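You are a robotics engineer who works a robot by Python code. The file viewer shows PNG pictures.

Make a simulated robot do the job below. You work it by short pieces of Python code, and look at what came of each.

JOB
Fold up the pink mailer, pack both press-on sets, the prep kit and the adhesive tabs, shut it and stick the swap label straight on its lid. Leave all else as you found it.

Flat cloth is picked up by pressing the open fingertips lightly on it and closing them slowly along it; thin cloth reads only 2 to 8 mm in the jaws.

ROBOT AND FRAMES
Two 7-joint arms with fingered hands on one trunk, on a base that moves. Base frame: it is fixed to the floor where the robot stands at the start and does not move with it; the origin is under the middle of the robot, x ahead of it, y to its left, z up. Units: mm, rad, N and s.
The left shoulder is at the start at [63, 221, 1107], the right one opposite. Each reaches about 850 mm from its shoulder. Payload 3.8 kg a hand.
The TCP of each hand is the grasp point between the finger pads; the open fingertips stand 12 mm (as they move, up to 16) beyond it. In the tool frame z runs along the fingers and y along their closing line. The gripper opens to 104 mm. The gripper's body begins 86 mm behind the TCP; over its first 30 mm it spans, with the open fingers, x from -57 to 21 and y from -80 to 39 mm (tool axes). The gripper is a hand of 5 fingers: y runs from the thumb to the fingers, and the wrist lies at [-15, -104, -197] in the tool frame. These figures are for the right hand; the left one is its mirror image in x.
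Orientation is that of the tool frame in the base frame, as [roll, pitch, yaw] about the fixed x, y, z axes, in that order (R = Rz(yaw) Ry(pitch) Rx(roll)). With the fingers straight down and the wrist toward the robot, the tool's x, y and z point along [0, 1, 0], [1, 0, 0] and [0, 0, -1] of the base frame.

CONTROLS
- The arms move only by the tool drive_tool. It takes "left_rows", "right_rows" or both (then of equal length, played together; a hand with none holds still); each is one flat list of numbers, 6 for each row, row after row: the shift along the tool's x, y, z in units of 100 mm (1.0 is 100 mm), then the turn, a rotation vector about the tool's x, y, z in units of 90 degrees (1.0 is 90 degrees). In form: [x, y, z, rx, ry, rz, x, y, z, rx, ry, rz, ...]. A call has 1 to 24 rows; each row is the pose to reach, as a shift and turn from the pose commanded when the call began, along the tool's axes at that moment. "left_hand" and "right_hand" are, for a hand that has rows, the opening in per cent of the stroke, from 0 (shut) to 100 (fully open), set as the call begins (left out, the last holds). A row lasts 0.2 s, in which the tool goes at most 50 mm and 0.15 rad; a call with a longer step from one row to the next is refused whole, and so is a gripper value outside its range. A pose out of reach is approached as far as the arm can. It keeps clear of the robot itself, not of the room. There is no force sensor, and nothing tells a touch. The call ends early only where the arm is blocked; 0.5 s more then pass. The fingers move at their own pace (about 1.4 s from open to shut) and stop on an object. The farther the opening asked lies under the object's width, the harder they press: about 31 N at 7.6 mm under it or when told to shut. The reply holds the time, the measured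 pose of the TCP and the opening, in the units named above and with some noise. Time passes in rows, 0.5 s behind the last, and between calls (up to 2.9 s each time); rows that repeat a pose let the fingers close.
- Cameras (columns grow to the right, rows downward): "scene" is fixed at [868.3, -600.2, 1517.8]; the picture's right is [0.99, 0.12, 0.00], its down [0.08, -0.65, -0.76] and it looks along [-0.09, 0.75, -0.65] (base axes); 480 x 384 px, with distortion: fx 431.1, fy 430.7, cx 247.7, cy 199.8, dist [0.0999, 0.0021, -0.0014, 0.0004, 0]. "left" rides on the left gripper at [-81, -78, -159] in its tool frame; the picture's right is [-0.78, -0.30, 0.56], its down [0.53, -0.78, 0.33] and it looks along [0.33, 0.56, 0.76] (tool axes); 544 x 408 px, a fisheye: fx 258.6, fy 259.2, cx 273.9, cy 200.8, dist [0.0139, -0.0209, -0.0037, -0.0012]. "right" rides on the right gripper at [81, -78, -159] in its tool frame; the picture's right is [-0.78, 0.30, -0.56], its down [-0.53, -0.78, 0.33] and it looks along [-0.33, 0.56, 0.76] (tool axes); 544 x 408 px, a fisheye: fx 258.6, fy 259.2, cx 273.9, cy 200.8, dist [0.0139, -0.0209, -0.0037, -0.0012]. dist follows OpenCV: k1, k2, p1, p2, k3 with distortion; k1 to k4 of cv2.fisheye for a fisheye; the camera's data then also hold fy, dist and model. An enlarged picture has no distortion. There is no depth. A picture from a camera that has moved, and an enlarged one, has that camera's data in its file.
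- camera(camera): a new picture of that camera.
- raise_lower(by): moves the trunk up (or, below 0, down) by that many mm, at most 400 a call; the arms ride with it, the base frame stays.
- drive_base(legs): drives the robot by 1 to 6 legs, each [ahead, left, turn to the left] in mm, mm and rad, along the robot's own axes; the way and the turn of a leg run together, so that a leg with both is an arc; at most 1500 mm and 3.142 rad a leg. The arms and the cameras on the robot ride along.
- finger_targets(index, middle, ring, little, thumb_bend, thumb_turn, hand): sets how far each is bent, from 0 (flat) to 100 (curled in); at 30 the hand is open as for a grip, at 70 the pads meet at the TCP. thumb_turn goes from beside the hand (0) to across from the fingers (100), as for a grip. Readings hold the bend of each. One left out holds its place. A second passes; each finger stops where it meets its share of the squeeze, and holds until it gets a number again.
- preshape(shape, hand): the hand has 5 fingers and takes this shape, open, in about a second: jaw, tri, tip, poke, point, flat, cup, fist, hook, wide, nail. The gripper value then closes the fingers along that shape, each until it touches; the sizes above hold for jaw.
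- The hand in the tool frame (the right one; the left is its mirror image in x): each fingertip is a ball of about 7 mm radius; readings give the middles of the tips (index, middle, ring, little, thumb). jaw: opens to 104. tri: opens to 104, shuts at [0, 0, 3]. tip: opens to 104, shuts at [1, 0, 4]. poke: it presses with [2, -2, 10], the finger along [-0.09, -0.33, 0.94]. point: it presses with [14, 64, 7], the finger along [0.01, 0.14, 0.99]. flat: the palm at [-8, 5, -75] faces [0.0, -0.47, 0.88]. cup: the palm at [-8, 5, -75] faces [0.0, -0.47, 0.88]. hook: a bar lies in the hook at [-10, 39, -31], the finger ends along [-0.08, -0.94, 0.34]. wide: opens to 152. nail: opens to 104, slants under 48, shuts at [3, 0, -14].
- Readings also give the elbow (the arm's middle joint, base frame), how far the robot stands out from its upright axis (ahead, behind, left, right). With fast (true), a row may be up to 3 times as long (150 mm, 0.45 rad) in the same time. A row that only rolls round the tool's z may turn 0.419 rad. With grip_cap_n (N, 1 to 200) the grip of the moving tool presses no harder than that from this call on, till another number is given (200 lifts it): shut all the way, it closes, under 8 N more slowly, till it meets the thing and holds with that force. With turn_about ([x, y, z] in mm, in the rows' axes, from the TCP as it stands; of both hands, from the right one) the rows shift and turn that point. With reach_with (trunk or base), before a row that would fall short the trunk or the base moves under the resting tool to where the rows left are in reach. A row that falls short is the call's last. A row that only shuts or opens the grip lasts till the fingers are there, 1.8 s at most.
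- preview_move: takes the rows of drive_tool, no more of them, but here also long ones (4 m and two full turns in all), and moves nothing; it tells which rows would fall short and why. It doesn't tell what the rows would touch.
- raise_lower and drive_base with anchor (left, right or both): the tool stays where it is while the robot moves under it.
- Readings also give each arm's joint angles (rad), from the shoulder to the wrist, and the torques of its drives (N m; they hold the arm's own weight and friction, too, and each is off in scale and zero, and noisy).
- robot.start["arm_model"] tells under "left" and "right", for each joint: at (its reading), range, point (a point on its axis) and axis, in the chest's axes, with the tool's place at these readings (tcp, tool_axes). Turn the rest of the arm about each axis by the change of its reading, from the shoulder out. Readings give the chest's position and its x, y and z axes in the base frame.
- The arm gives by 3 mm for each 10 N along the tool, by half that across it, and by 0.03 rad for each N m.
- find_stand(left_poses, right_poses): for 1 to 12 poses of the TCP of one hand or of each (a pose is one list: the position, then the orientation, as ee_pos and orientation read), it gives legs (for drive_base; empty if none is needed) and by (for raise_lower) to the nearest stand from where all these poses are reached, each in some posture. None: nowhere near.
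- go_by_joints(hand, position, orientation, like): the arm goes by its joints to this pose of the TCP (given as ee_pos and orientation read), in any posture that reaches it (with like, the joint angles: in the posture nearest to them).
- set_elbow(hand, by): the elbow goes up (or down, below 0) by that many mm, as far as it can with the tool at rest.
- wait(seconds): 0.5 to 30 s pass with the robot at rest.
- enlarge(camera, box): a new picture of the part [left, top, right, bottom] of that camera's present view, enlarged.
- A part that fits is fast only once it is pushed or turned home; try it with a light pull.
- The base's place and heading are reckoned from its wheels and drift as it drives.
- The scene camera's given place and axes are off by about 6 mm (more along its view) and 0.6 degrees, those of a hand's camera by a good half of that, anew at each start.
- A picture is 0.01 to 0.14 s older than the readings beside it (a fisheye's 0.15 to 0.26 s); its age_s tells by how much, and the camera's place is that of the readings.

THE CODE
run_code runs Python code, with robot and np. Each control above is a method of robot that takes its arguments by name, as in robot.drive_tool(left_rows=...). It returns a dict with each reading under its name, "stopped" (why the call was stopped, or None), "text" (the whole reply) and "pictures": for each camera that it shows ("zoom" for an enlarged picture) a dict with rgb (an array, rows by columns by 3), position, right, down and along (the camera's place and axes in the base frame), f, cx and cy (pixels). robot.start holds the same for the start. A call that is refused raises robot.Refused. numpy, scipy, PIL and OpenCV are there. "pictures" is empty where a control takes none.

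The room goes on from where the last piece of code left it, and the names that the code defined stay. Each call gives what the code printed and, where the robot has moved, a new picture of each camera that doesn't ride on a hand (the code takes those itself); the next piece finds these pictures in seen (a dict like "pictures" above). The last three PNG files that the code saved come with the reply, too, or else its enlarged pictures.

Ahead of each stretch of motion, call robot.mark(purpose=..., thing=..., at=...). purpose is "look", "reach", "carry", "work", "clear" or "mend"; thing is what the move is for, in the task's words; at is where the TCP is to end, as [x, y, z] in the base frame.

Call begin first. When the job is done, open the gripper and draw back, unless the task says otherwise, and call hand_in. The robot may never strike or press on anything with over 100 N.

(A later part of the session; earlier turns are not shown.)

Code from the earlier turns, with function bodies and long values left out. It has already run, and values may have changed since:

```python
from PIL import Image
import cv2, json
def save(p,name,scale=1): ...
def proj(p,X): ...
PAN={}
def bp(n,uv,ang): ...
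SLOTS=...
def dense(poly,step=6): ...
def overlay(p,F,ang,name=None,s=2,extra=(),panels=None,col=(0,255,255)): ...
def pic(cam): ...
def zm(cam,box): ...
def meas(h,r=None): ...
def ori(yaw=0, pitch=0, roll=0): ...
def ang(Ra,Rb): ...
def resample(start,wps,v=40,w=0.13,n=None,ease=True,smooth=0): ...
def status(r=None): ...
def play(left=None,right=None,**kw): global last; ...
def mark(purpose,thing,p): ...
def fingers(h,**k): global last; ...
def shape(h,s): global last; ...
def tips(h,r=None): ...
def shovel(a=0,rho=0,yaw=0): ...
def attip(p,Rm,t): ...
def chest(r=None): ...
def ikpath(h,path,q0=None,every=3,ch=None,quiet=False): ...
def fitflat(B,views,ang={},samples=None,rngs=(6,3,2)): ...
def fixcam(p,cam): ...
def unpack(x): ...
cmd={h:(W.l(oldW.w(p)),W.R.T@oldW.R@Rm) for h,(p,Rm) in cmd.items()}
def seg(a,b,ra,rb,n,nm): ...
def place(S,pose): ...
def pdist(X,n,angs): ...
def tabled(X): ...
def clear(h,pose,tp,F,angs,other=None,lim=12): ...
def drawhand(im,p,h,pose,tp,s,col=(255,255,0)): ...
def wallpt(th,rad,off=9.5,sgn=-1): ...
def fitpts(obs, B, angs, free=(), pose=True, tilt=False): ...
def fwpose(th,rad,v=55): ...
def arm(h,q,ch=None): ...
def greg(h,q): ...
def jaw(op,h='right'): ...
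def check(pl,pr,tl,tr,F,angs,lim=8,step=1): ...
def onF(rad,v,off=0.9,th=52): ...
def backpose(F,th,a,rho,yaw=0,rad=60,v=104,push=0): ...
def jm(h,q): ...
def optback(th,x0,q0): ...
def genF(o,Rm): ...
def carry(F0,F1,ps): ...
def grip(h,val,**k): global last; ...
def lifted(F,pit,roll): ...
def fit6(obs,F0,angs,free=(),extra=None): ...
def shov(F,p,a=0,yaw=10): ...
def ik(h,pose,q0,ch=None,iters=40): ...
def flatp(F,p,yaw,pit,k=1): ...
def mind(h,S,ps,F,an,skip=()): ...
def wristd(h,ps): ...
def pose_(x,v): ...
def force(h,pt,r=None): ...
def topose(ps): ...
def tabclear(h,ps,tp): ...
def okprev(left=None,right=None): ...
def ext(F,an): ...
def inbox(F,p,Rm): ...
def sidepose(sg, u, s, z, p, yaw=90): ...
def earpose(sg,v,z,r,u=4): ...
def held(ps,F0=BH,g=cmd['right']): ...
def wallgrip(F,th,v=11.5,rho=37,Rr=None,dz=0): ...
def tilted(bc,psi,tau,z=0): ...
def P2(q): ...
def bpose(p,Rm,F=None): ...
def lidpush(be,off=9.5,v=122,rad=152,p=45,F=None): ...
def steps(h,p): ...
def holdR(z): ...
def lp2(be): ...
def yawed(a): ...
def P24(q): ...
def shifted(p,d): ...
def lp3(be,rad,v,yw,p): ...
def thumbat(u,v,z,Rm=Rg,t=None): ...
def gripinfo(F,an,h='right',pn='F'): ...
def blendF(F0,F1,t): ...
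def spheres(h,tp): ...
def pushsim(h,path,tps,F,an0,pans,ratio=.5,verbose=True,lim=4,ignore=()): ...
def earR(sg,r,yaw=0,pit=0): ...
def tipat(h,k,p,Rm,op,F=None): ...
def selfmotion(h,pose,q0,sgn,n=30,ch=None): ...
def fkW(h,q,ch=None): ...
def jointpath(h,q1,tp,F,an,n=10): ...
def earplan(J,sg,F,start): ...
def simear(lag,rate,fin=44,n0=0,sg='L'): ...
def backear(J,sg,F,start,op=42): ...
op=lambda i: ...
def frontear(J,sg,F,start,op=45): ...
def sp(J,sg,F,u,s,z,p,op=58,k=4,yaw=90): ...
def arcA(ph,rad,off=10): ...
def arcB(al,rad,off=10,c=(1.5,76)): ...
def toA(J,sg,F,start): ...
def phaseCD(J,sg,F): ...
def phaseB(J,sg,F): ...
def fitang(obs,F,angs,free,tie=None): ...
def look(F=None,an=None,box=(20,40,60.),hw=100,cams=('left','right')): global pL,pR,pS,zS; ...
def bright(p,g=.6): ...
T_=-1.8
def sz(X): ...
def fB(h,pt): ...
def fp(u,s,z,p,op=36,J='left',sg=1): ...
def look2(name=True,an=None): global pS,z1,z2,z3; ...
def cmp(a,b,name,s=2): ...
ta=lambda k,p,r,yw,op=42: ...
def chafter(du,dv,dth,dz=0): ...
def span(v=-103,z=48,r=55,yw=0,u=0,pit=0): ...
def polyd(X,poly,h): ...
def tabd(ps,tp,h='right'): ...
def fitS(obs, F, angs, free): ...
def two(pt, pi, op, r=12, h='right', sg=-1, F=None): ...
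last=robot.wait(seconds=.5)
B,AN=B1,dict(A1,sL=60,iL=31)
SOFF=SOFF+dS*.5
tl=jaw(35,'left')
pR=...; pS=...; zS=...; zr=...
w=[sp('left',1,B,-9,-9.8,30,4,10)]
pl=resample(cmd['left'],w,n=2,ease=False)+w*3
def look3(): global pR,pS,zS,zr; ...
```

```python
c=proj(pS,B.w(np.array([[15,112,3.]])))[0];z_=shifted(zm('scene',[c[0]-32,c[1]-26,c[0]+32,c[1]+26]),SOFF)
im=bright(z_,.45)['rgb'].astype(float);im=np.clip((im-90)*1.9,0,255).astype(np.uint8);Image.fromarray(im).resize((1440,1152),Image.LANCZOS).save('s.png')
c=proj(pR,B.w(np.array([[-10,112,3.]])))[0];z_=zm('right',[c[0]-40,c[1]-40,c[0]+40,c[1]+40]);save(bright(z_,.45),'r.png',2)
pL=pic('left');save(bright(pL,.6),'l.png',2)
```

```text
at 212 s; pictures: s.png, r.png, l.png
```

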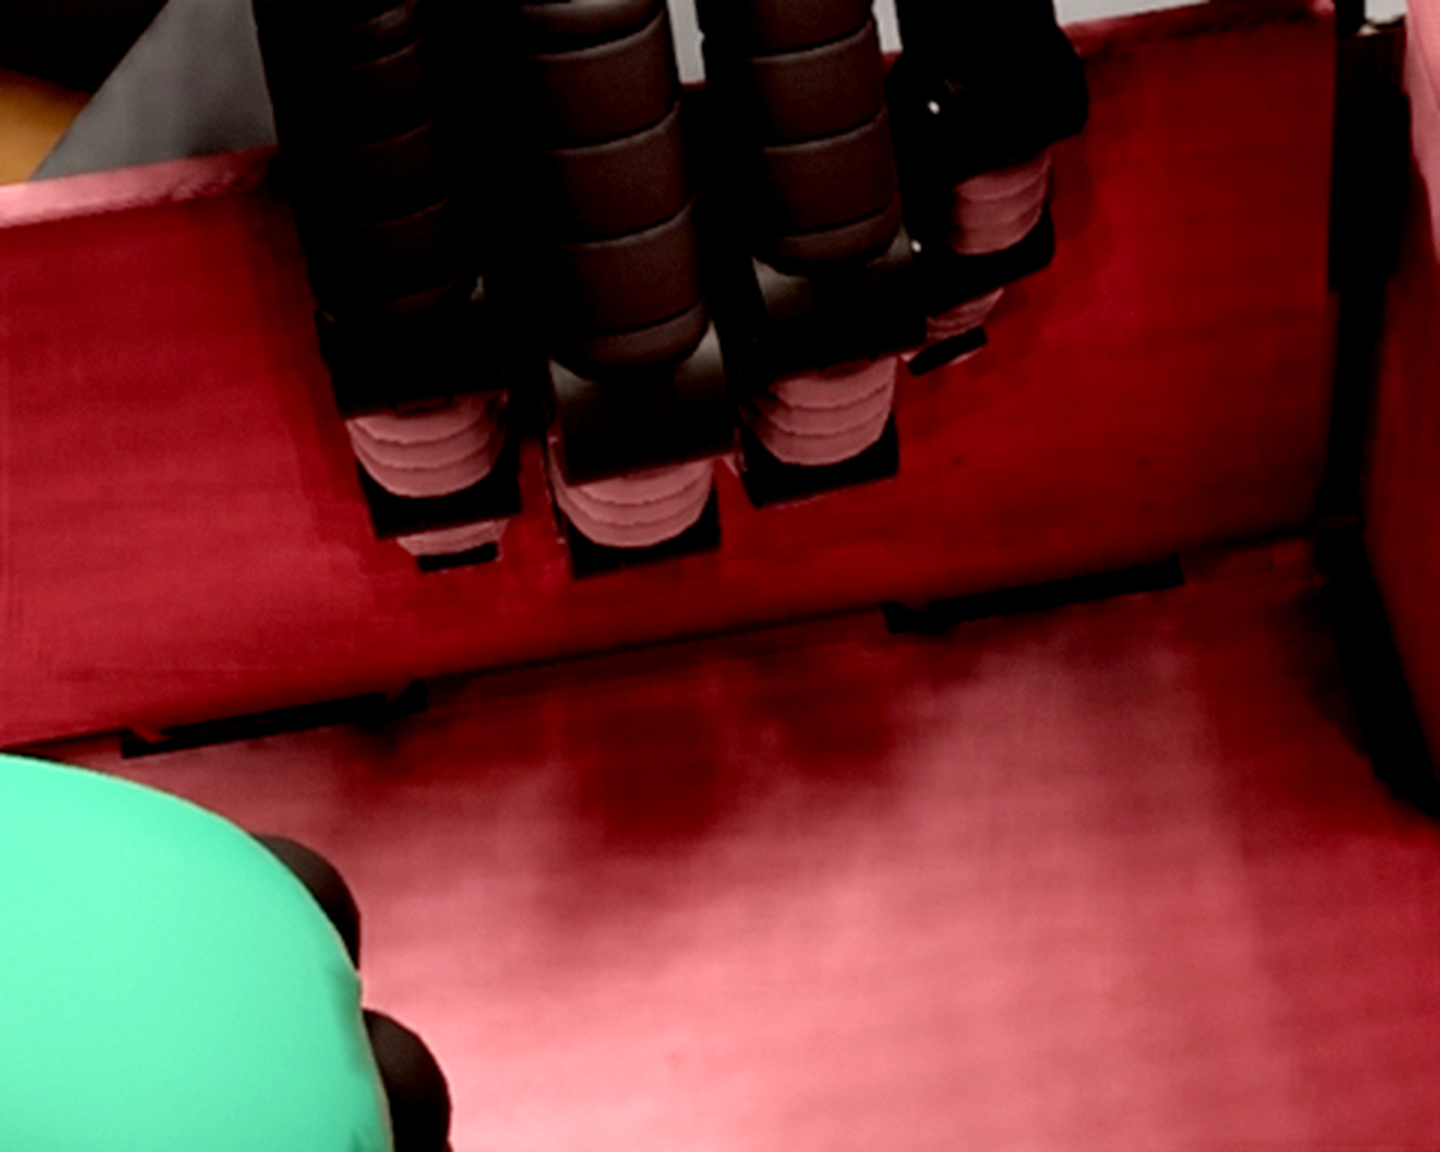

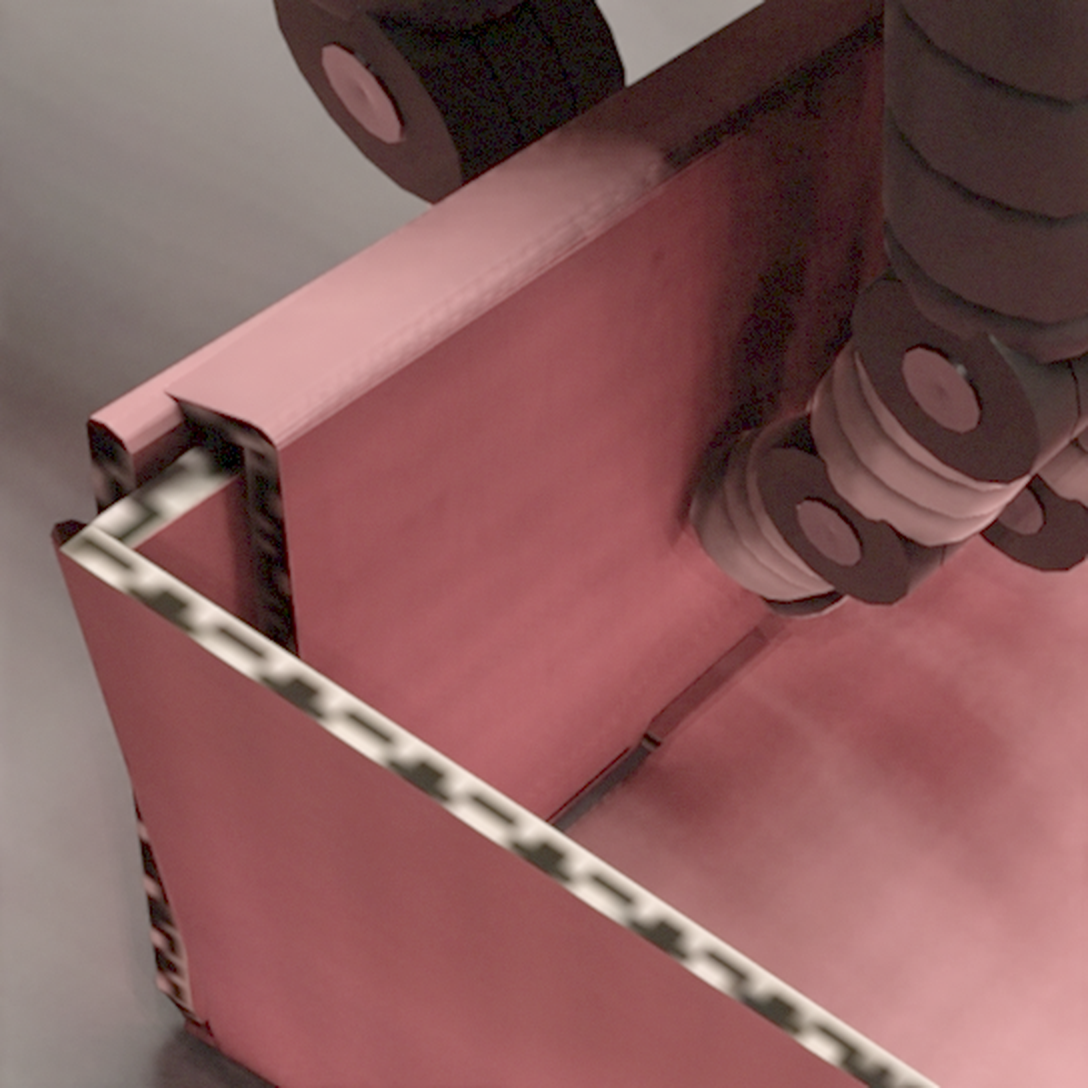

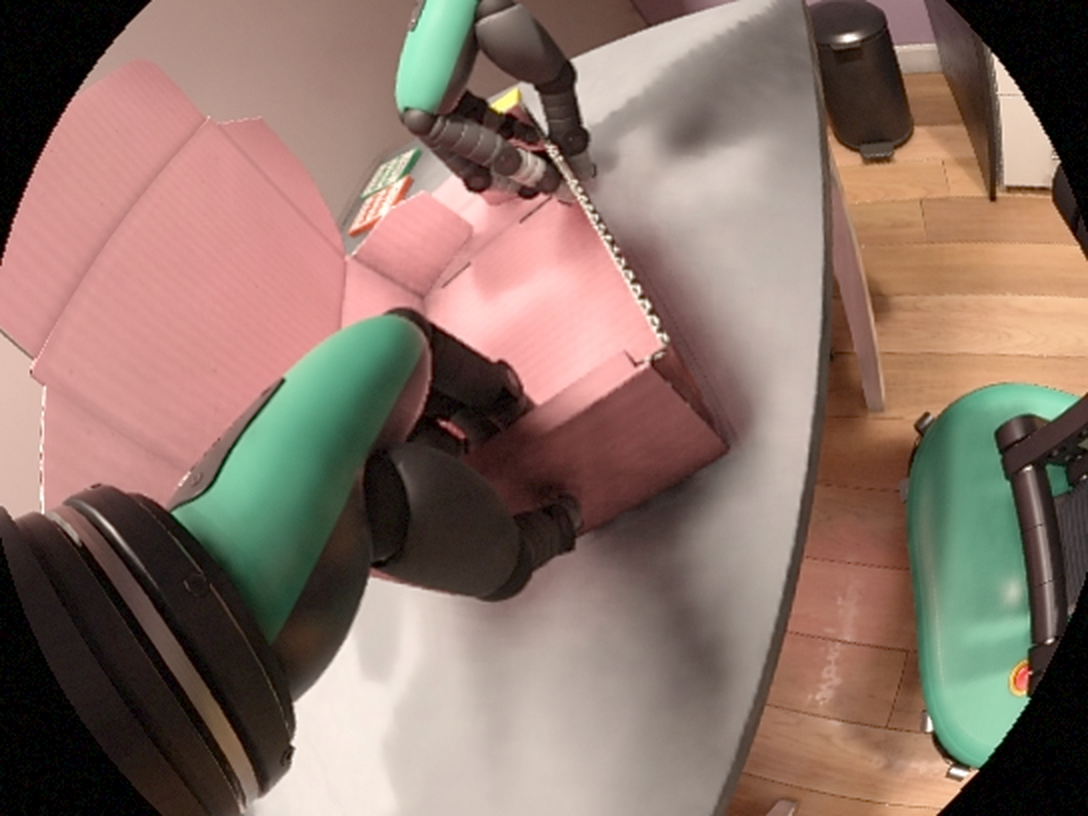

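```python
pb=B.l(cmd['left'][0]);Rb=B.R.T@cmd['left'][1];print(pb.round(1))
w=[bpose(pb+[0,-3,3],Rb),bpose(pb+[-2,-4,20],Rb),bpose(pb+[-8,-2,50],Rb),bpose([-30,118,104],ori(-80,4))]
pl=w[:2]+resample(w[1],w[2:],v=22,smooth=1);print(len(pl),steps('left',pl))
AN.update(sL=92,iL=88)
for ps in pl: print(clear('left',ps,jaw(50,'left'),B,AN,('right',meas('right'),last['right_fingertips']),12))
ikpath('left',pl)
if okprev(left=pl):
    mark('clear','left side wall of the pink mailer',pl[-1][0]);play(left=pl,left_hand=34,grip_cap_n=200);status()
    look(box=(0,30,40.),hw=85)
```

```text
[ -9.1 115.5  34. ]
6 (np.float64(17.1), np.float64(0.089))






0 [ 1.83  0.32 -2.47  1.87  0.06 -0.17  1.66] err 0.0 0.0 elbow [-225.  343.  475.] wrist [-122.  153.  226.]
3 [ 1.96  0.35 -2.46  1.99  0.32 -0.18  1.46] err 0.0 0.0 elbow [-236.  349.  511.] wrist [-130.  149.  272.]
5 [ 1.91  0.47 -2.33  2.13  0.53 -0.44  1.32] err 0.0 0.0 elbow [-252.  375.  498.] wrist [-159.  134.  293.]
left pos [-87.6  41.3 106.2] err [-1.9  0.7  2.2] roterr [-0.6 -1.1 -0.4] open 52.9 q [ 2.09  0.32 -2.5   2.15  0.16 -0.38  1.86]
right pos [ -30.2 -116.4   46.2] err [1.  0.8 8.2] roterr [ 0.7 -0.6  0. ] open 0.2 q [-0.25  0.53 -0.1   2.26  0.44 -1.19  0.06]
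t 213.9 stopped None
at 214 s; pictures: scene, s.png, l.png, r.png
```

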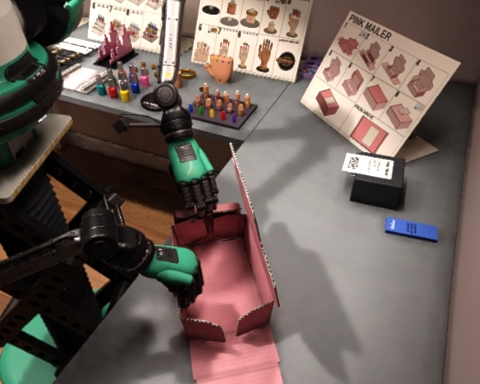

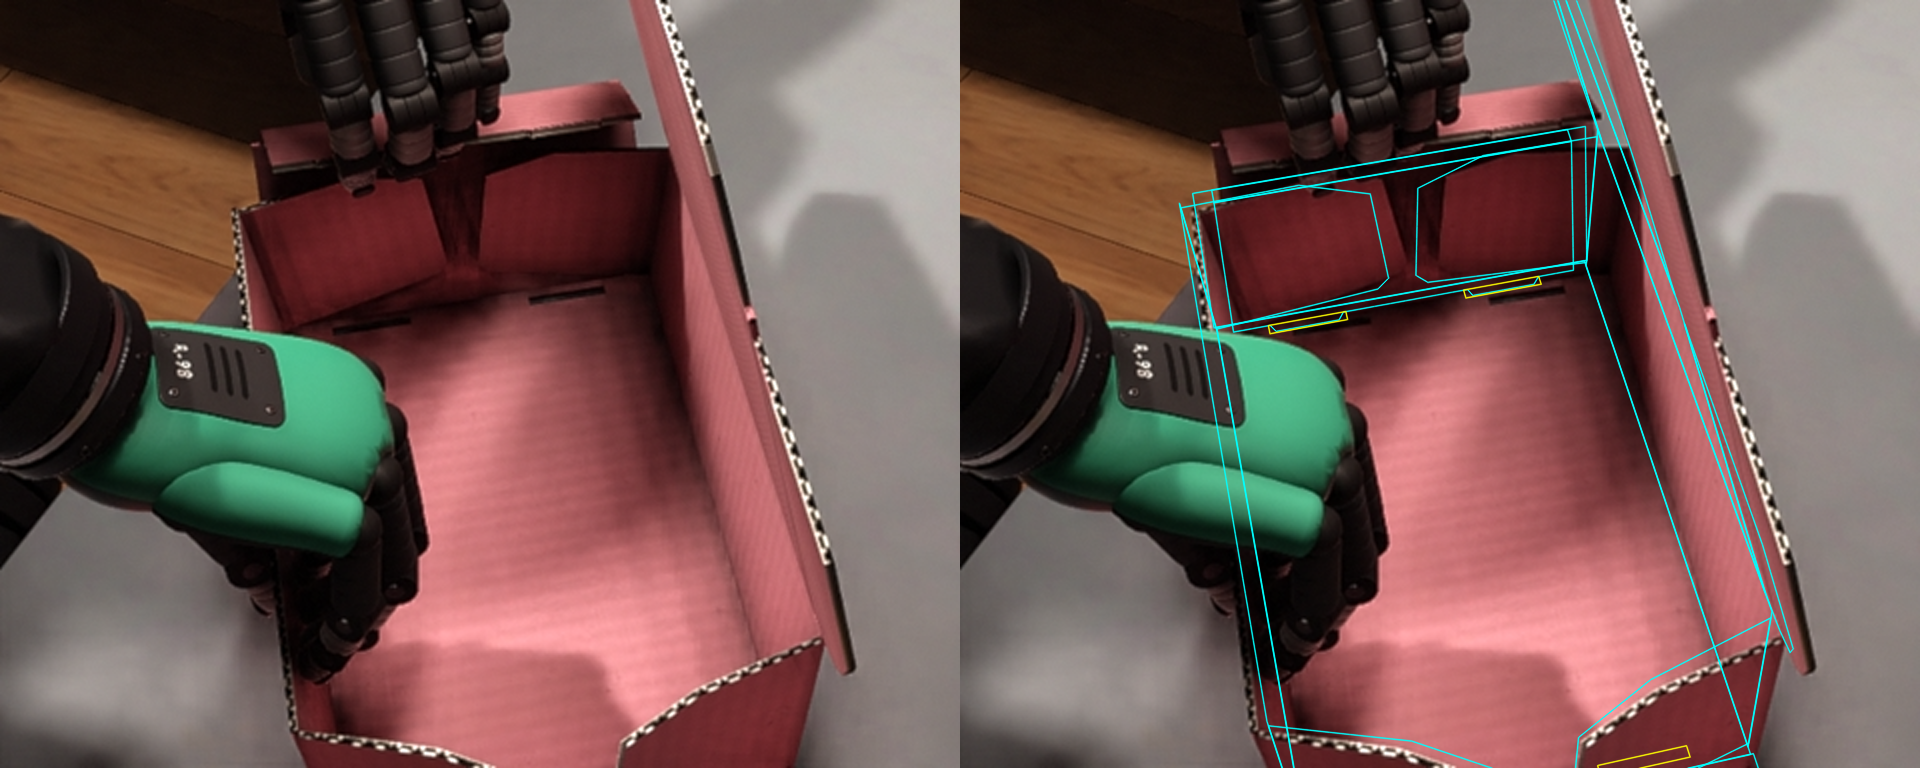

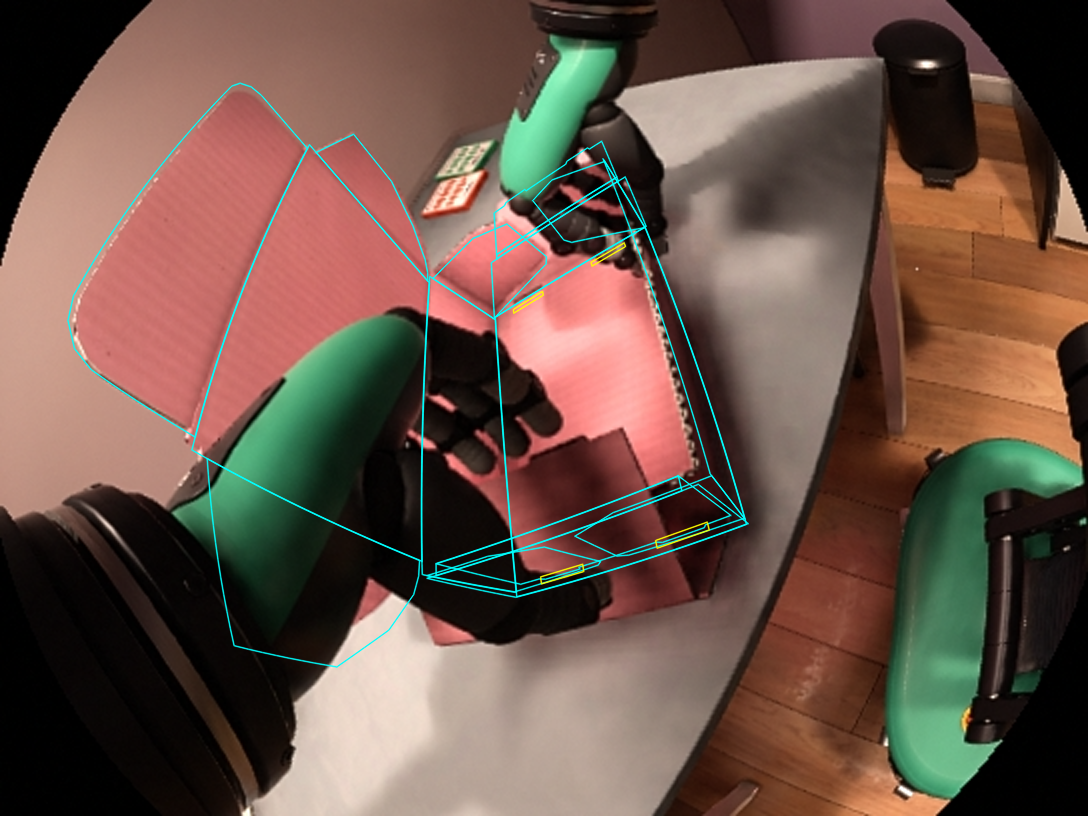

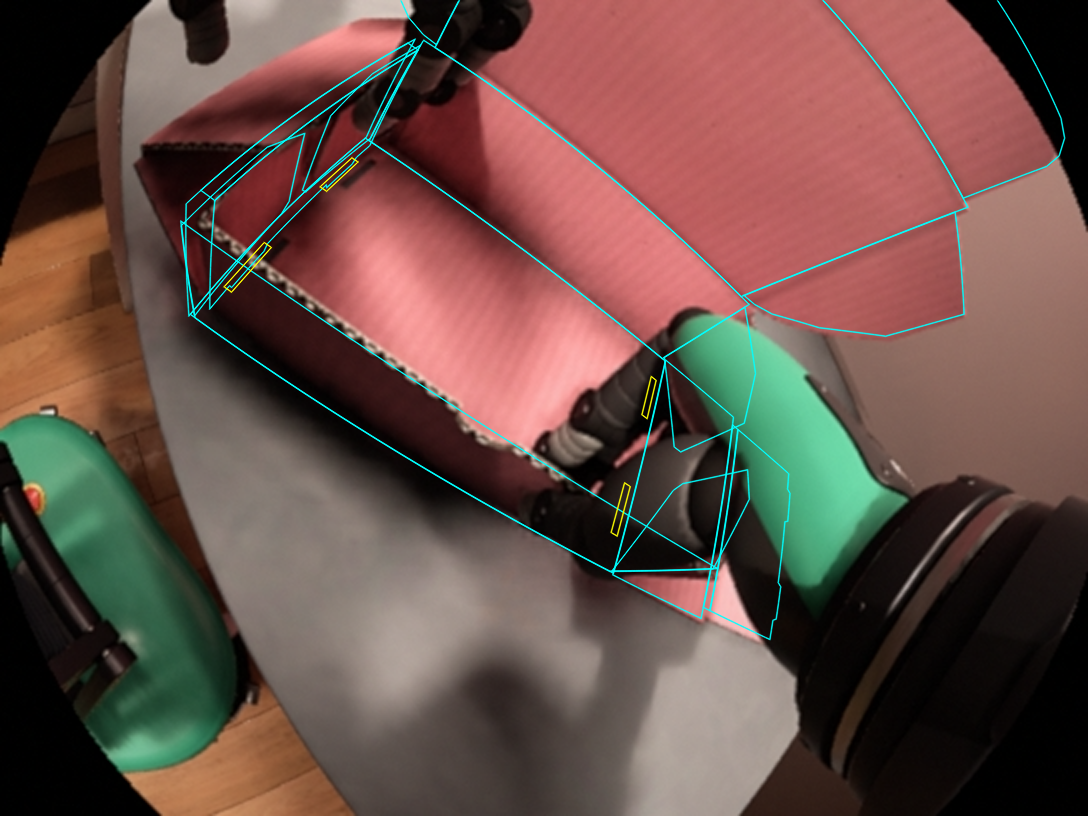

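```python
obs=[(zS,'base',[39.2,112.25],P2((567,295))),(zS,'base',[-39.2,112.25],P2((372,326))),(zS,'F',[-147.5,115.7,-.9],P2((235,208))),(zS,'F',[-147.5,-115.7,-.9],P2((294,733))),(zS,'eBL',[145,115.5],P2((671,151))),(zS,'eBR',[145,-115.5,-.9],P2((822,641))),(zS,'eBR',[129.2,-185.4,-.9],P2((622,745))),(zS,'eBL',[129.2,185.4],P2((485,177))),(zS,'iL',[68.4,270,T_],P2((640,116))),(zS,'iL',[-68.4,270,T_],P2((272,167))),(zS,'iL',[-68.4,199,T_],P2((262,130))),(zS,'iL',[68.4,199,T_],P2((618,82))),(zS,'dR',[211.1,-171.4,-.9],P2((852,670))),(zS,'lid',[292.3,-108,-.9],P2((750,314))),(zS,'eFL',[-77,180.5],P2((440,274))),
(pL,'iL',[-68.4,270,T_],P2((623,428))),(pL,'oL',[-75.5,192.4,T_],P2((710,597))),(pL,'oL',[75.5,192.4,T_],P2((440,646))),(pL,'F',[-147.5,115.7,-.9],P2((697,472))),(pL,'dR',[262.9,-171.1],P2((355,134))),
(pR,'base',[39.2,112.25],P2((357,173))),(pR,'F',[-147.5,115.7,-.9],P2((201,219))),(pR,'oL',[-75.5,192.4,T_],P2((134,165))),(pR,'iL',[-68.4,199,T_],P2((142,146))),(pR,'dR',[211.1,-171.4],P2((886,338)))]
B1,A1,dS=fitS(obs,B,dict(AN,oL=55,sL=55,iL=50),['F','B','eBR','eBL','eFL','lid','oL','sL','iL'])
overlay(bright(pR),B1,A1,'r.png',2);overlay(bright(pL),B1,A1,'l.png',2);overlay(bright(shifted(zS,dS)),B1,A1,'s.png',2)
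for n,uv in (('sL',[0,192.4]),('sL',[0,199]),('iL',[0,234]),('iL',[0,270]),('eFL',[-142.3,160.1]),('eBL',[142.2,160.2])):
    X=bp(n,uv,A1);print(n,uv,np.round([X[0],118.5-X[1],X[2]],1))
print(fB('right',meas('right')[0]))
```

```text
pose [ 13.8 -40.7] 33.5 dS [-0.2 -0.7  0.3] {'F': 83.1, 'B': 83.9, 'eBR': 75.4, 'eBL': 84.0, 'eFL': 82.3, 'lid': 16.9, 'oL': 53.4, 'sL': 56.3, 'iL': 39.6} res [0.7 0.8 0.7 1.1 1.5 1.7 0.8 0.1 1.1 0.5 1.7 2.6 0.1 2.1 2.2 2.7 1.7 2.4
 0.6 3.1 0.3 1.7 1.9 3.9 4.2]
sL [0, 192.4] [  0.  -44.1  59.3]
sL [0, 199] [  0.  -41.9  65.5]
iL [0, 234] [  0.  -11.8  83.4]
iL [0, 270] [  0.   19.1 101.9]
eFL [-142.3, 160.1] [-39.   -3.2  72.6]
eBL [142.2, 160.2] [37.5 -1.7 72. ]
[  5.3  -0.2 -16.8]
at 214 s; pictures: r.png, l.png, s.png
```

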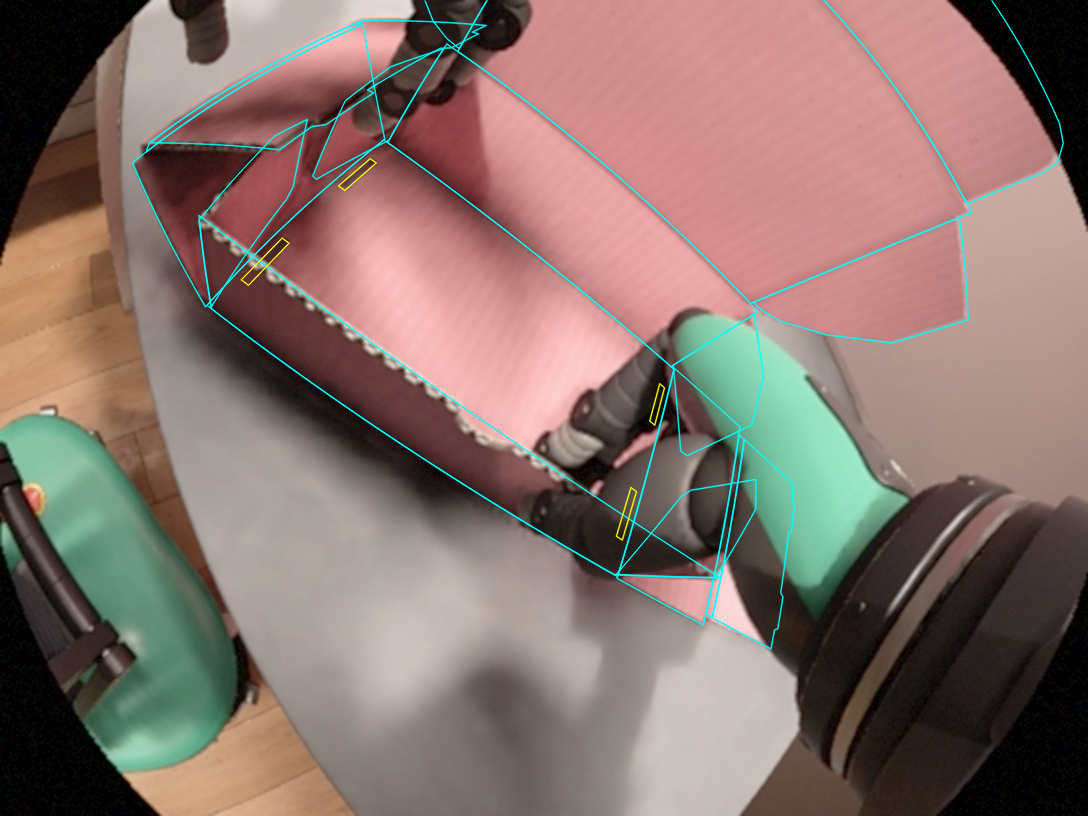

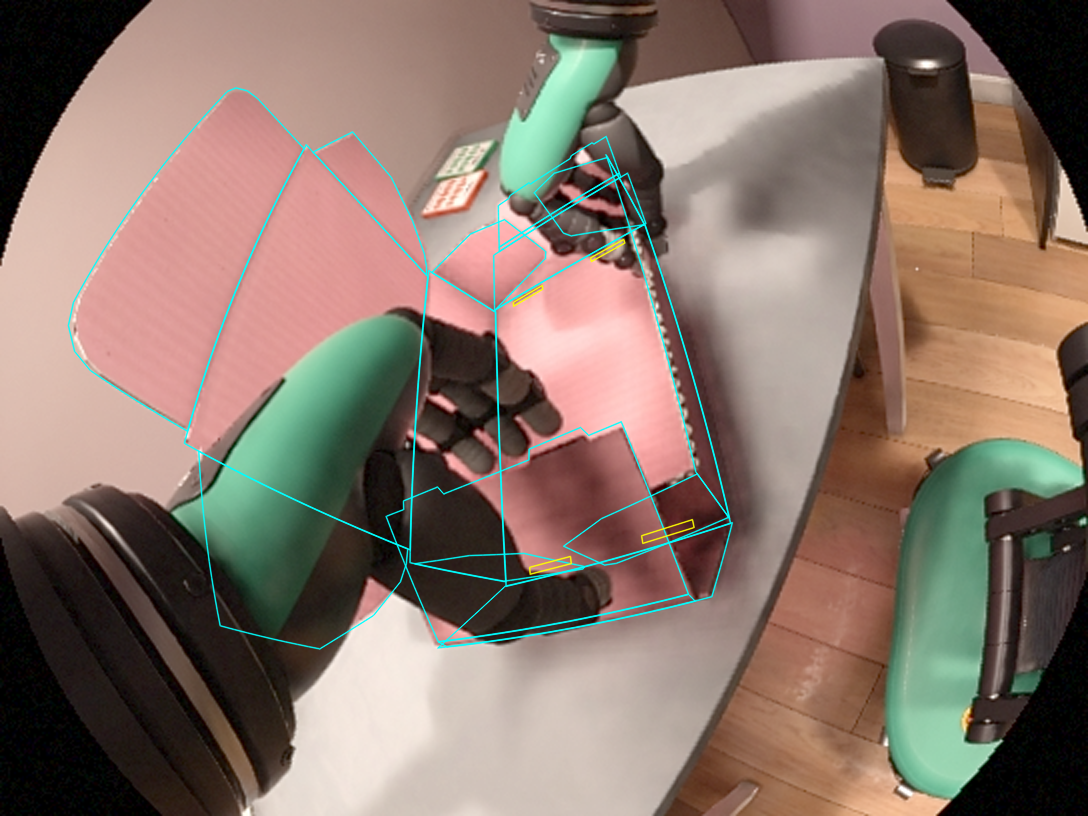

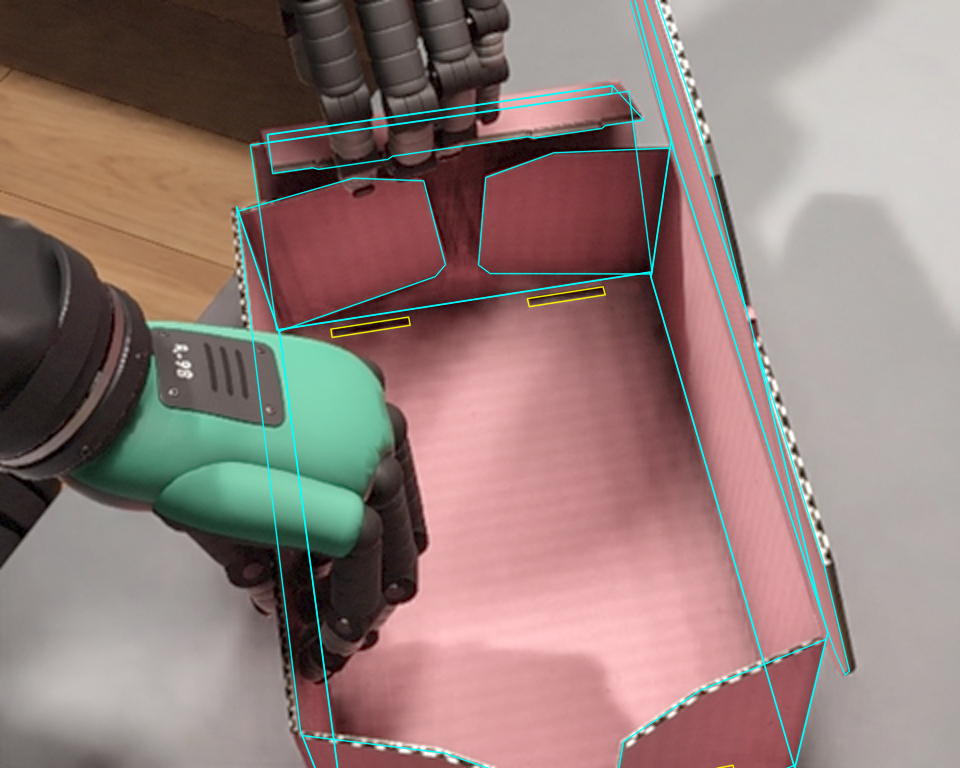

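```python
def ends(an,F,p):
    o=[]
    for n,a,b in (('oL',170,192.4),('sL',192.4,199),('iL',199,274)):
        uu=-75.5 if n=='oL' else -68.4
        o.append(proj(p,F.w(bp(n,[[uu,a,0],[uu,b,0],[uu,b,-1.8],[uu,a,-1.8]],an))))
    return o
# box pose at that time, from the picture itself
ob=[(z_,'oL',[-75.5,192.4,-.9],P2((108,432))),(z_,'F',[-147.5,115.7,-.9],P2((80,540))),(z_,'base',[-74.5,117,-1],P2((195,1025))),(z_,'base',[-23.8,110],P2((660,745)))]
Bq,Aq=fitpts(ob,B,dict(AN,oL=90),['F','oL'])
ims=[]
for sl in (70,90):
    an=dict(Aq,sL=sl,iL=182-sl-(Aq['oL']-90));im=np.ascontiguousarray(cv2.resize(bright(z_,.45)['rgb'],None,fx=2,fy=2,interpolation=cv2.INTER_CUBIC))
    for q in ends(an,Bq,z_): cv2.polylines(im,[np.round((q+.5)*2*16).astype(np.int32)],True,(0,255,255),1,cv2.LINE_AA,4)
    for X in (bp('iL',dense(PAN['iL']['poly']),an),): cv2.polylines(im,[np.round((proj(z_,Bq.w(X+[0,-1.8,0]))+.5)*2*16).astype(np.int32)],True,(0,255,0),1,cv2.LINE_AA,4)
    cv2.polylines(im,[np.round((proj(z_,Bq.w(SLOTS[2]))+.5)*2*16).astype(np.int32)],True,(255,255,0),1,cv2.LINE_AA,4)
    ims.append(im[330:1088,0:860])
Image.fromarray(np.hstack(ims)).save('r.png')
```

```text
pose [ 13.2 -40.8] 34.6 {'F': 85.0, 'B': 86, 'lid': 16.4, 'eFL': 90, 'eBL': 90, 'oL': 91.1, 'sL': 92, 'iL': 88, 'eBR': 73, 'eFR': 68} res mm [0.4 1.5 2.  0.3]
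at 214 s; pictures: r.png
```

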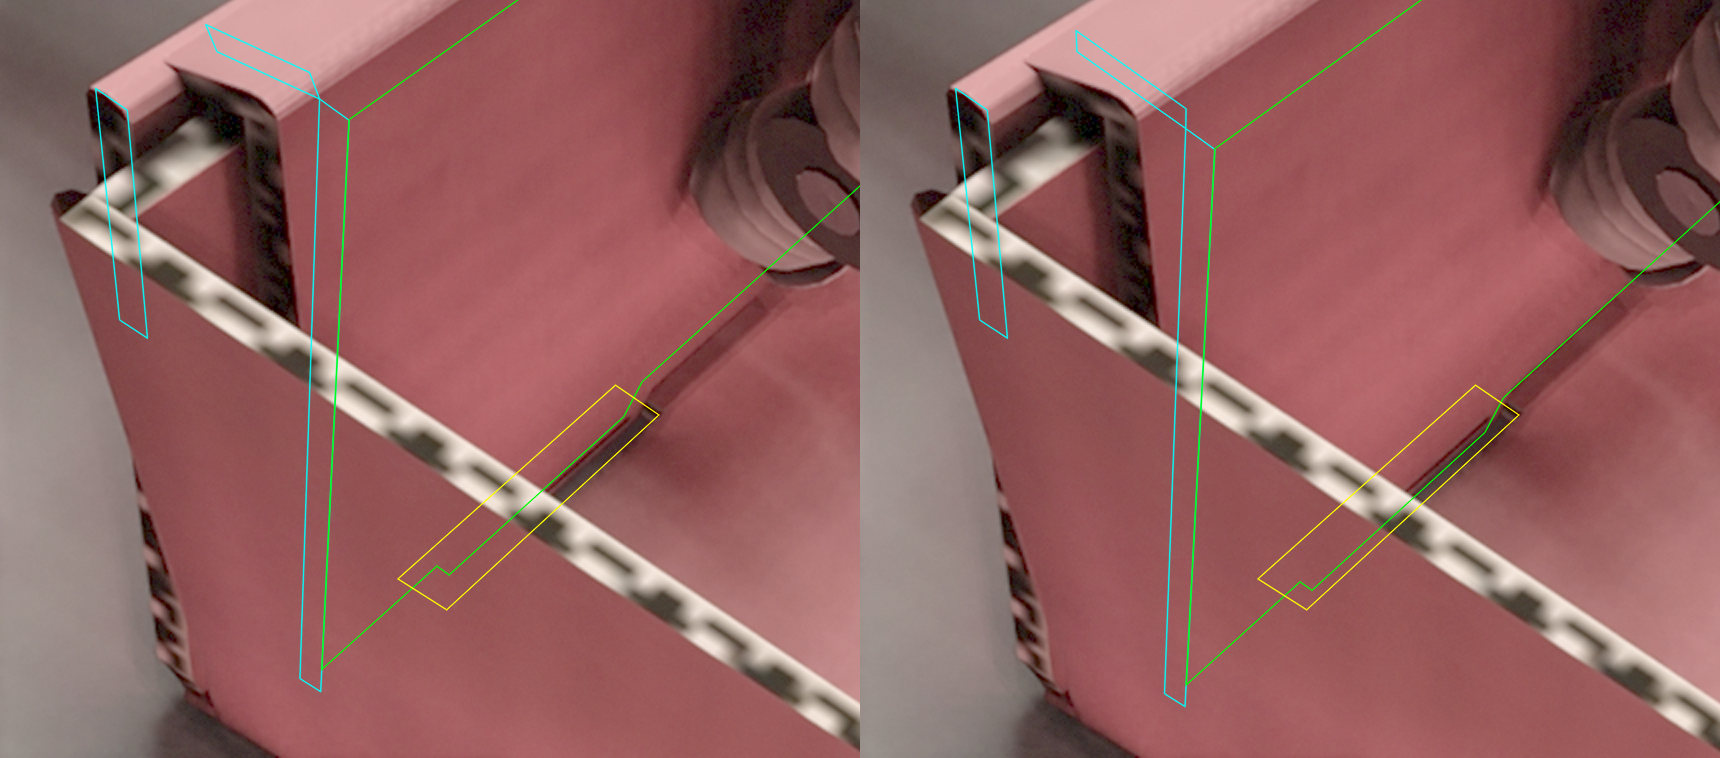

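```python
B,AN=B1,A1;SOFF=SOFF+dS*.5
m=meas('right');print(B.l(m[0]).round(1),B.l(cmd['right'][0]).round(1),(B.R.T@cmd['right'][1]).round(2))
pb=B.l(cmd['right'][0]);mb=B.l(m[0]);du=mb[2]*(1/np.tan(np.radians(83.1))-1/np.tan(np.radians(88)))
tr=bpose([mb[0]+du-.5,pb[1],pb[2]],ori(0,-9));pr=resample(cmd['right'],[tr],n=3)
w=[sp('left',1,B,-26,-52,88,14,50),sp('left',1,B,-22,-68,64,34,42),sp('left',1,B,-16,-58,44,52,36)]
w2=[sp('left',1,B,-12,*arcA(ph,r_,10.5),p_,36) for ph,r_,p_ in ((62,58,52),(76,57,46),(89,56,38))]+[sp('left',1,B,-12,-10,z_,p_,36) for z_,p_ in ((47,30),(41,21),(35,13))]
p1=resample(cmd['left'],w,v=22,w=.13,smooth=1);pl=p1+resample(w[-1],w2,v=12,w=.09,ease=False);print(len(p1),len(pl),steps('left',pl))
for i,ps in enumerate(pl):
    tl=jaw(max(36,52-8*i),'left');print(i,sz(tl@ps[1].T+ps[0])[[1,4]].ravel(),clear('left',ps,tl,B,AN,('right',tr,last['right_fingertips']),8) if i<len(p1)+1 else '')
ikpath('left',pl,every=4);print(okprev(left=pl,right=pr))
```

```text
[-78.5 -38.7  46.2] [-79.7 -38.8  38. ] [[-0.04  1.   -0.02]
 [ 1.    0.04 -0.  ]
 [ 0.   -0.02 -1.  ]]
9 19 (np.float64(11.4), np.float64(0.116))
0 [-18.9  23.1 102.1 -39.8 -42.2  95.5] iL/index:-5 iL/middle:-4 iL/ring:-4
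1 [-17.8  14.1 102.  -32.4 -44.1  91.9] iL/index:-7 iL/middle:-7 iL/ring:-2
2 [-16.2   3.4 100.4 -26.6 -46.8  87.6] iL/middle:-3 iL/index:-2 iL/ring:2
3 [-14.1  -5.1  98.6 -24.5 -53.5  80.2] iL/middle:0 iL/index:1 iL/ring:5
4 [-12.7 -13.9  96.1 -23.1 -59.8  72.2] iL/index:3 iL/middle:3 iL/ring:7
5 [-11.1 -20.4  93.3 -21.5 -63.3  64.2] iL/index:4 iL/middle:4
6 [ -9.  -23.3  90.  -19.5 -62.5  56.2] iL/index:2 iL/middle:2 iL/ring:7
7 [ -7.1 -24.6  87.  -17.5 -59.7  48.9] iL/index:0 iL/middle:0 iL/ring:5
8 [ -5.6 -25.4  84.2 -16.  -58.   44. ] iL/index:-2 iL/middle:-2 iL/ring:3
9 [ -3.5 -14.3  85.4 -13.9 -46.8  45.2] iL/index:-6 iL/middle:-6 iL/ring:-2 oL/thumb:1 sL/thumb:6
10 [ -1.6  -3.   86.7 -12.  -35.8  46.6] 
11 [ -1.6   9.1  88.8 -12.  -26.6  51.4] 
12 [ -1.6  20.2  88.4 -12.  -18.5  54. ] 
13 [ -1.6  30.1  86.2 -12.  -11.4  55.3] 
14 [ -1.6  33.5  77.1 -12.  -10.5  49.9] 
15 [ -1.6  36.2  68.8 -12.  -10.1  45.5] 
16 [ -1.6  38.   61.5 -12.  -10.   42.2] 
17 [ -1.6  39.5  53.7 -12.  -10.1  38.7] 
18 [ -1.6  40.6  45.8 -12.  -10.   35. ] 
0 [ 2.03  0.41 -2.46  2.13  0.18 -0.32  1.7 ] err 0.0 0.0 elbow [-250.  360.  523.] wrist [-159.  149.  287.]
4 [ 1.27  0.99 -1.9   2.05 -0.24  0.04  1.29] err 0.0 0.0 elbow [-374.  461.  363.] wrist [-182.  240.  211.]
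8 [ 0.4   0.91 -1.1   1.77 -0.1   0.54  0.77] err 0.0 0.0 elbow [-456.  423.  252.] wrist [-199.  278.  106.]
12 [ 0.69  0.87 -1.34  1.84 -0.22  0.27  1.02] err 0.0 0.0 elbow [-406.  427.  270.] wrist [-166.  236.  149.]
16 [ 1.39  0.71 -2.04  1.88 -0.18 -0.05  1.38] err 0.0 0.0 elbow [-301.  421.  369.] wrist [-138.  193.  197.]
18 [ 1.65  0.52 -2.28  1.86  0.03 -0.12  1.43] err 0.0 0.0 elbow [-254.  386.  423.] wrist [-122.  169.  213.]
True
at 214 s; pictures: scene
```

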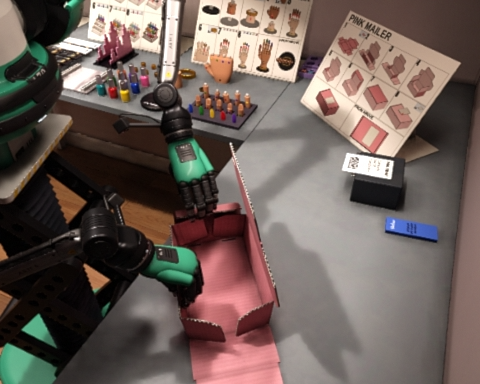

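```python
print(sz(tips('left'))[[1,4]])
w=[fp(-18,29,113,8,50),fp(-15,8,114,14,44),fp(-12,-12,103,30,38),sp('left',1,B,-19,-64,58,45,36),sp('left',1,B,-16,-58,46,55,36)]
w2=[sp('left',1,B,-12,*arcA(ph,r_,10.5),p_,36) for ph,r_,p_ in ((62,58,54),(76,57,47),(89,56,38))]+[sp('left',1,B,-12,-10,z_,p_,36) for z_,p_ in ((47,30),(41,21),(35,13))]
p1=resample(cmd['left'],w,v=18,w=.13,smooth=1);pl=p1+resample(w[-1],w2,v=12,w=.09,ease=False);print(len(p1),len(pl),steps('left',pl))
for i,ps in enumerate(p1):
    tl=jaw(max(36,52-8*i),'left');print(i,sz(tl@ps[1].T+ps[0])[[1,4]].ravel(),clear('left',ps,tl,B,AN,('right',tr,last['right_fingertips']),8))
if okprev(left=pl,right=pr):
    mark('mend','left side wall of the pink mailer',pl[-1][0]);play(left=pl,right=pr,left_hand=24);status();print(sz(tips('left')));print(fB('left',tips('left')[1]),fB('right',meas('right')[0]))
    look3()
```

```text
[[-20.9  24.3 105.4]
 [-46.  -38.4 100.6]]
10 20 (np.float64(11.8), np.float64(0.117))
0 [-19.2  27.9 105.8 -39.4 -37.7 100.5] iL/index:-1 iL/middle:1 iL/ring:2
1 [-18.9  22.8 109.6 -31.5 -36.3 102.9] iL/index:-3 iL/middle:0 iL/ring:4
2 [-16.5  11.2 111.3 -27.  -39.6 101.8] iL/index:3 iL/middle:3 iL/ring:7
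3 [-14.4   1.4 110.  -24.8 -48.2  95.1] iL/index:7 iL/middle:7
4 [-13.   -6.7 106.3 -23.4 -54.2  85.7] iL/index:8 iL/middle:8
5 [-11.7 -13.5 102.1 -22.1 -58.3  76.1] iL/index:8 iL/middle:8
6 [-10.2 -20.   98.1 -20.6 -61.4  67.1] iL/index:8 iL/middle:8
7 [ -8.6 -24.9  94.2 -19.  -62.4  58.6] iL/index:7 iL/middle:7
8 [ -6.9 -27.3  90.9 -17.3 -60.3  51.1] iL/index:5 iL/middle:5
9 [ -5.6 -27.6  87.9 -16.  -58.   46. ] iL/index:2 iL/middle:3 iL/ring:7
left pos [-55.6  37.4  47.6] err [-2.  -1.6  3.4] roterr [-0.6 -1.  -0. ] open 37.6 q [ 1.66  0.52 -2.3   1.88 -0.15 -0.14  1.6 ]
right pos [ -28.7 -114.7   45.7] err [-1.4 -0.1  7.7] roterr [ 0.4 -0.8  0.2] open 0.2 q [-0.1   0.51 -0.17  2.2   0.43 -1.4   0.12]
t 218.4 stopped None
[[-20.2  41.3  50.2]
 [ -4.   40.6  49.7]
 [ 11.9  40.4  54.3]
 [ 26.8  38.9  66.2]
 [-14.5  -9.3  38.2]]
[ 0.5 -4.5 -4.1] [  3.4   1.3 -18.4]
at 219 s; pictures: scene, s.png, r.png
```

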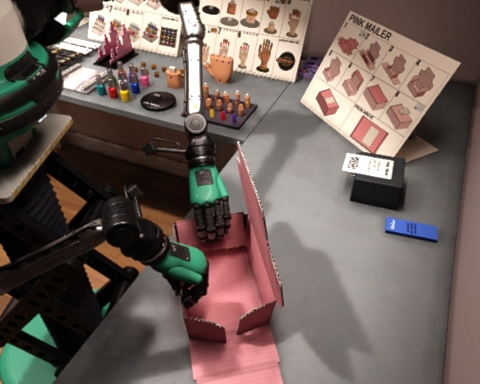

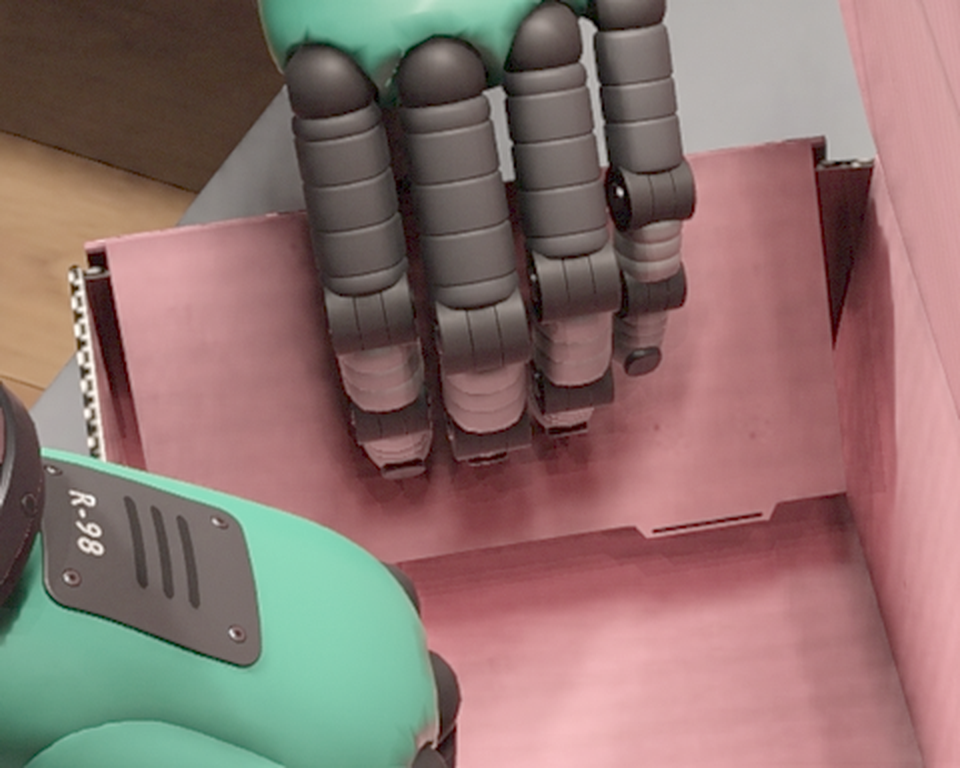

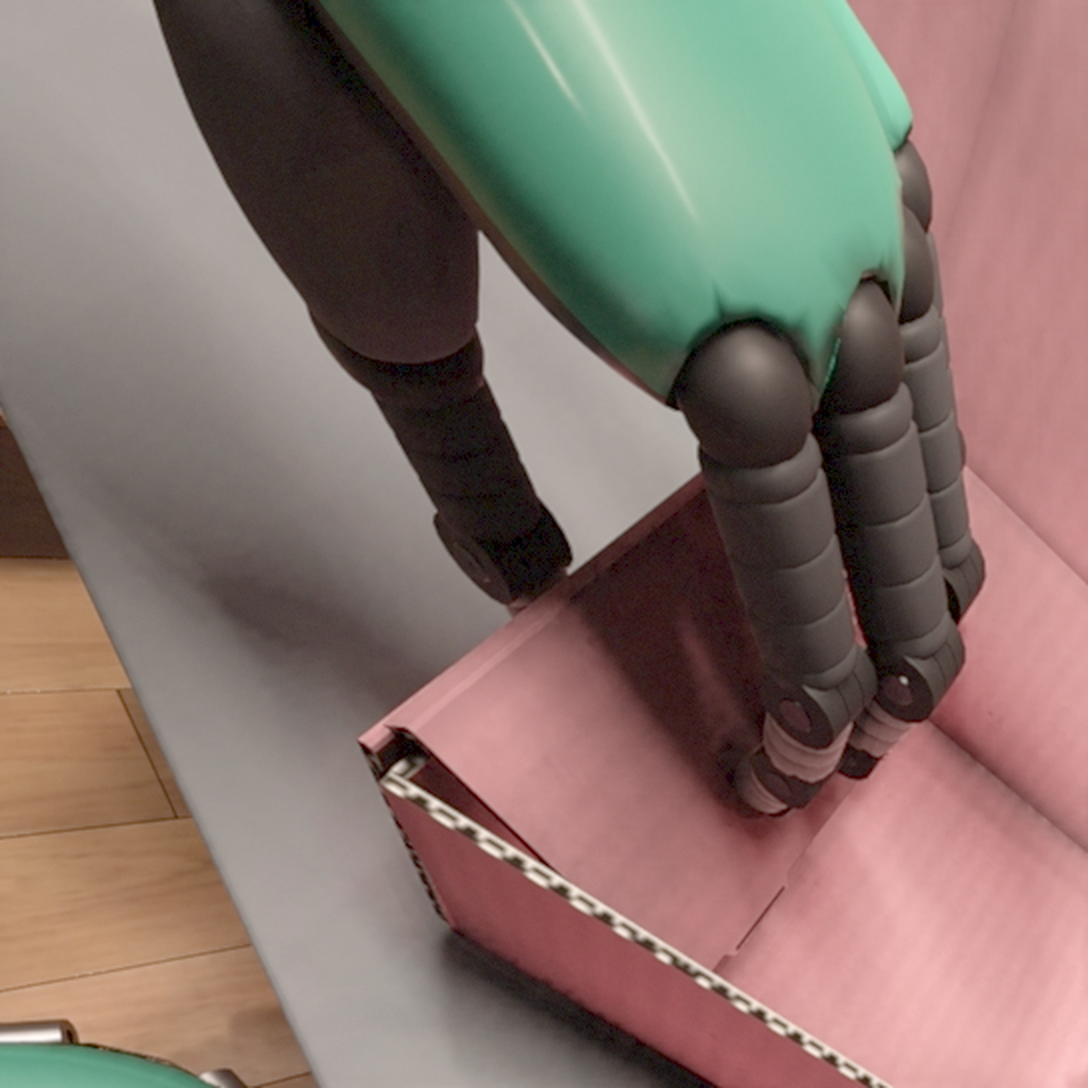

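```python
w=[sp('left',1,B,-8,-10.5,31,11,20)]
pl=resample(cmd['left'],w,n=2,ease=False)+w
w2=[sp('left',1,B,-7,-10.2,30,10,10)]
if okprev(left=pl+w2):
    mark('work','left inner flap of the pink mailer',w2[0][0]);play(left=pl,left_hand=13,grip_cap_n=14)
    play(left=resample(cmd['left'],w2,n=2,ease=False)+w2*3,left_hand=0,grip_cap_n=14);status();print(sz(tips('left')),last['left_fingertips'])
    print(fB('left',tips('left')[1]),fB('right',meas('right')[0]))
    look3()
    c=proj(pR,B.w(np.array([[-35,112,30.]])))[0];z_=zm('right',[c[0]-45,c[1]-45,c[0]+45,c[1]+45]);save(bright(z_,.45),'r.png',2);zA=z_;zSA=zS
```

```text
left pos [-56.7  46.9  42.4] err [-0.4 -5.5  7.1] roterr [-0.9 -1.5 -0.8] open 32.6 q [ 1.7   0.5  -2.34  1.87 -0.12 -0.12  1.6 ]
right pos [ -28.7 -113.2   45.9] err [-1.4  1.3  7.9] roterr [ 0.8 -1.   0.2] open 0.2 q [-0.1   0.5  -0.18  2.2   0.42 -1.39  0.12]
t 220.5 stopped None
[[-16.7  31.7  43.3]
 [  1.   32.6  43.2]
 [ 16.   30.9  46.1]
 [ 31.2  25.2  58.6]
 [-11.1  -9.8  36.6]] [[-5.9, 24.9, 4.1], [11.8, 25.5, 4.6], [26.8, 24.2, 1.6], [42.1, 20.8, -11.7], [-1.0, -17.2, 2.4]]
[  6.8   7.7 -13.1] [  1.3  -3.9 -18.5]
at 221 s; pictures: scene, s.png, r.png
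```

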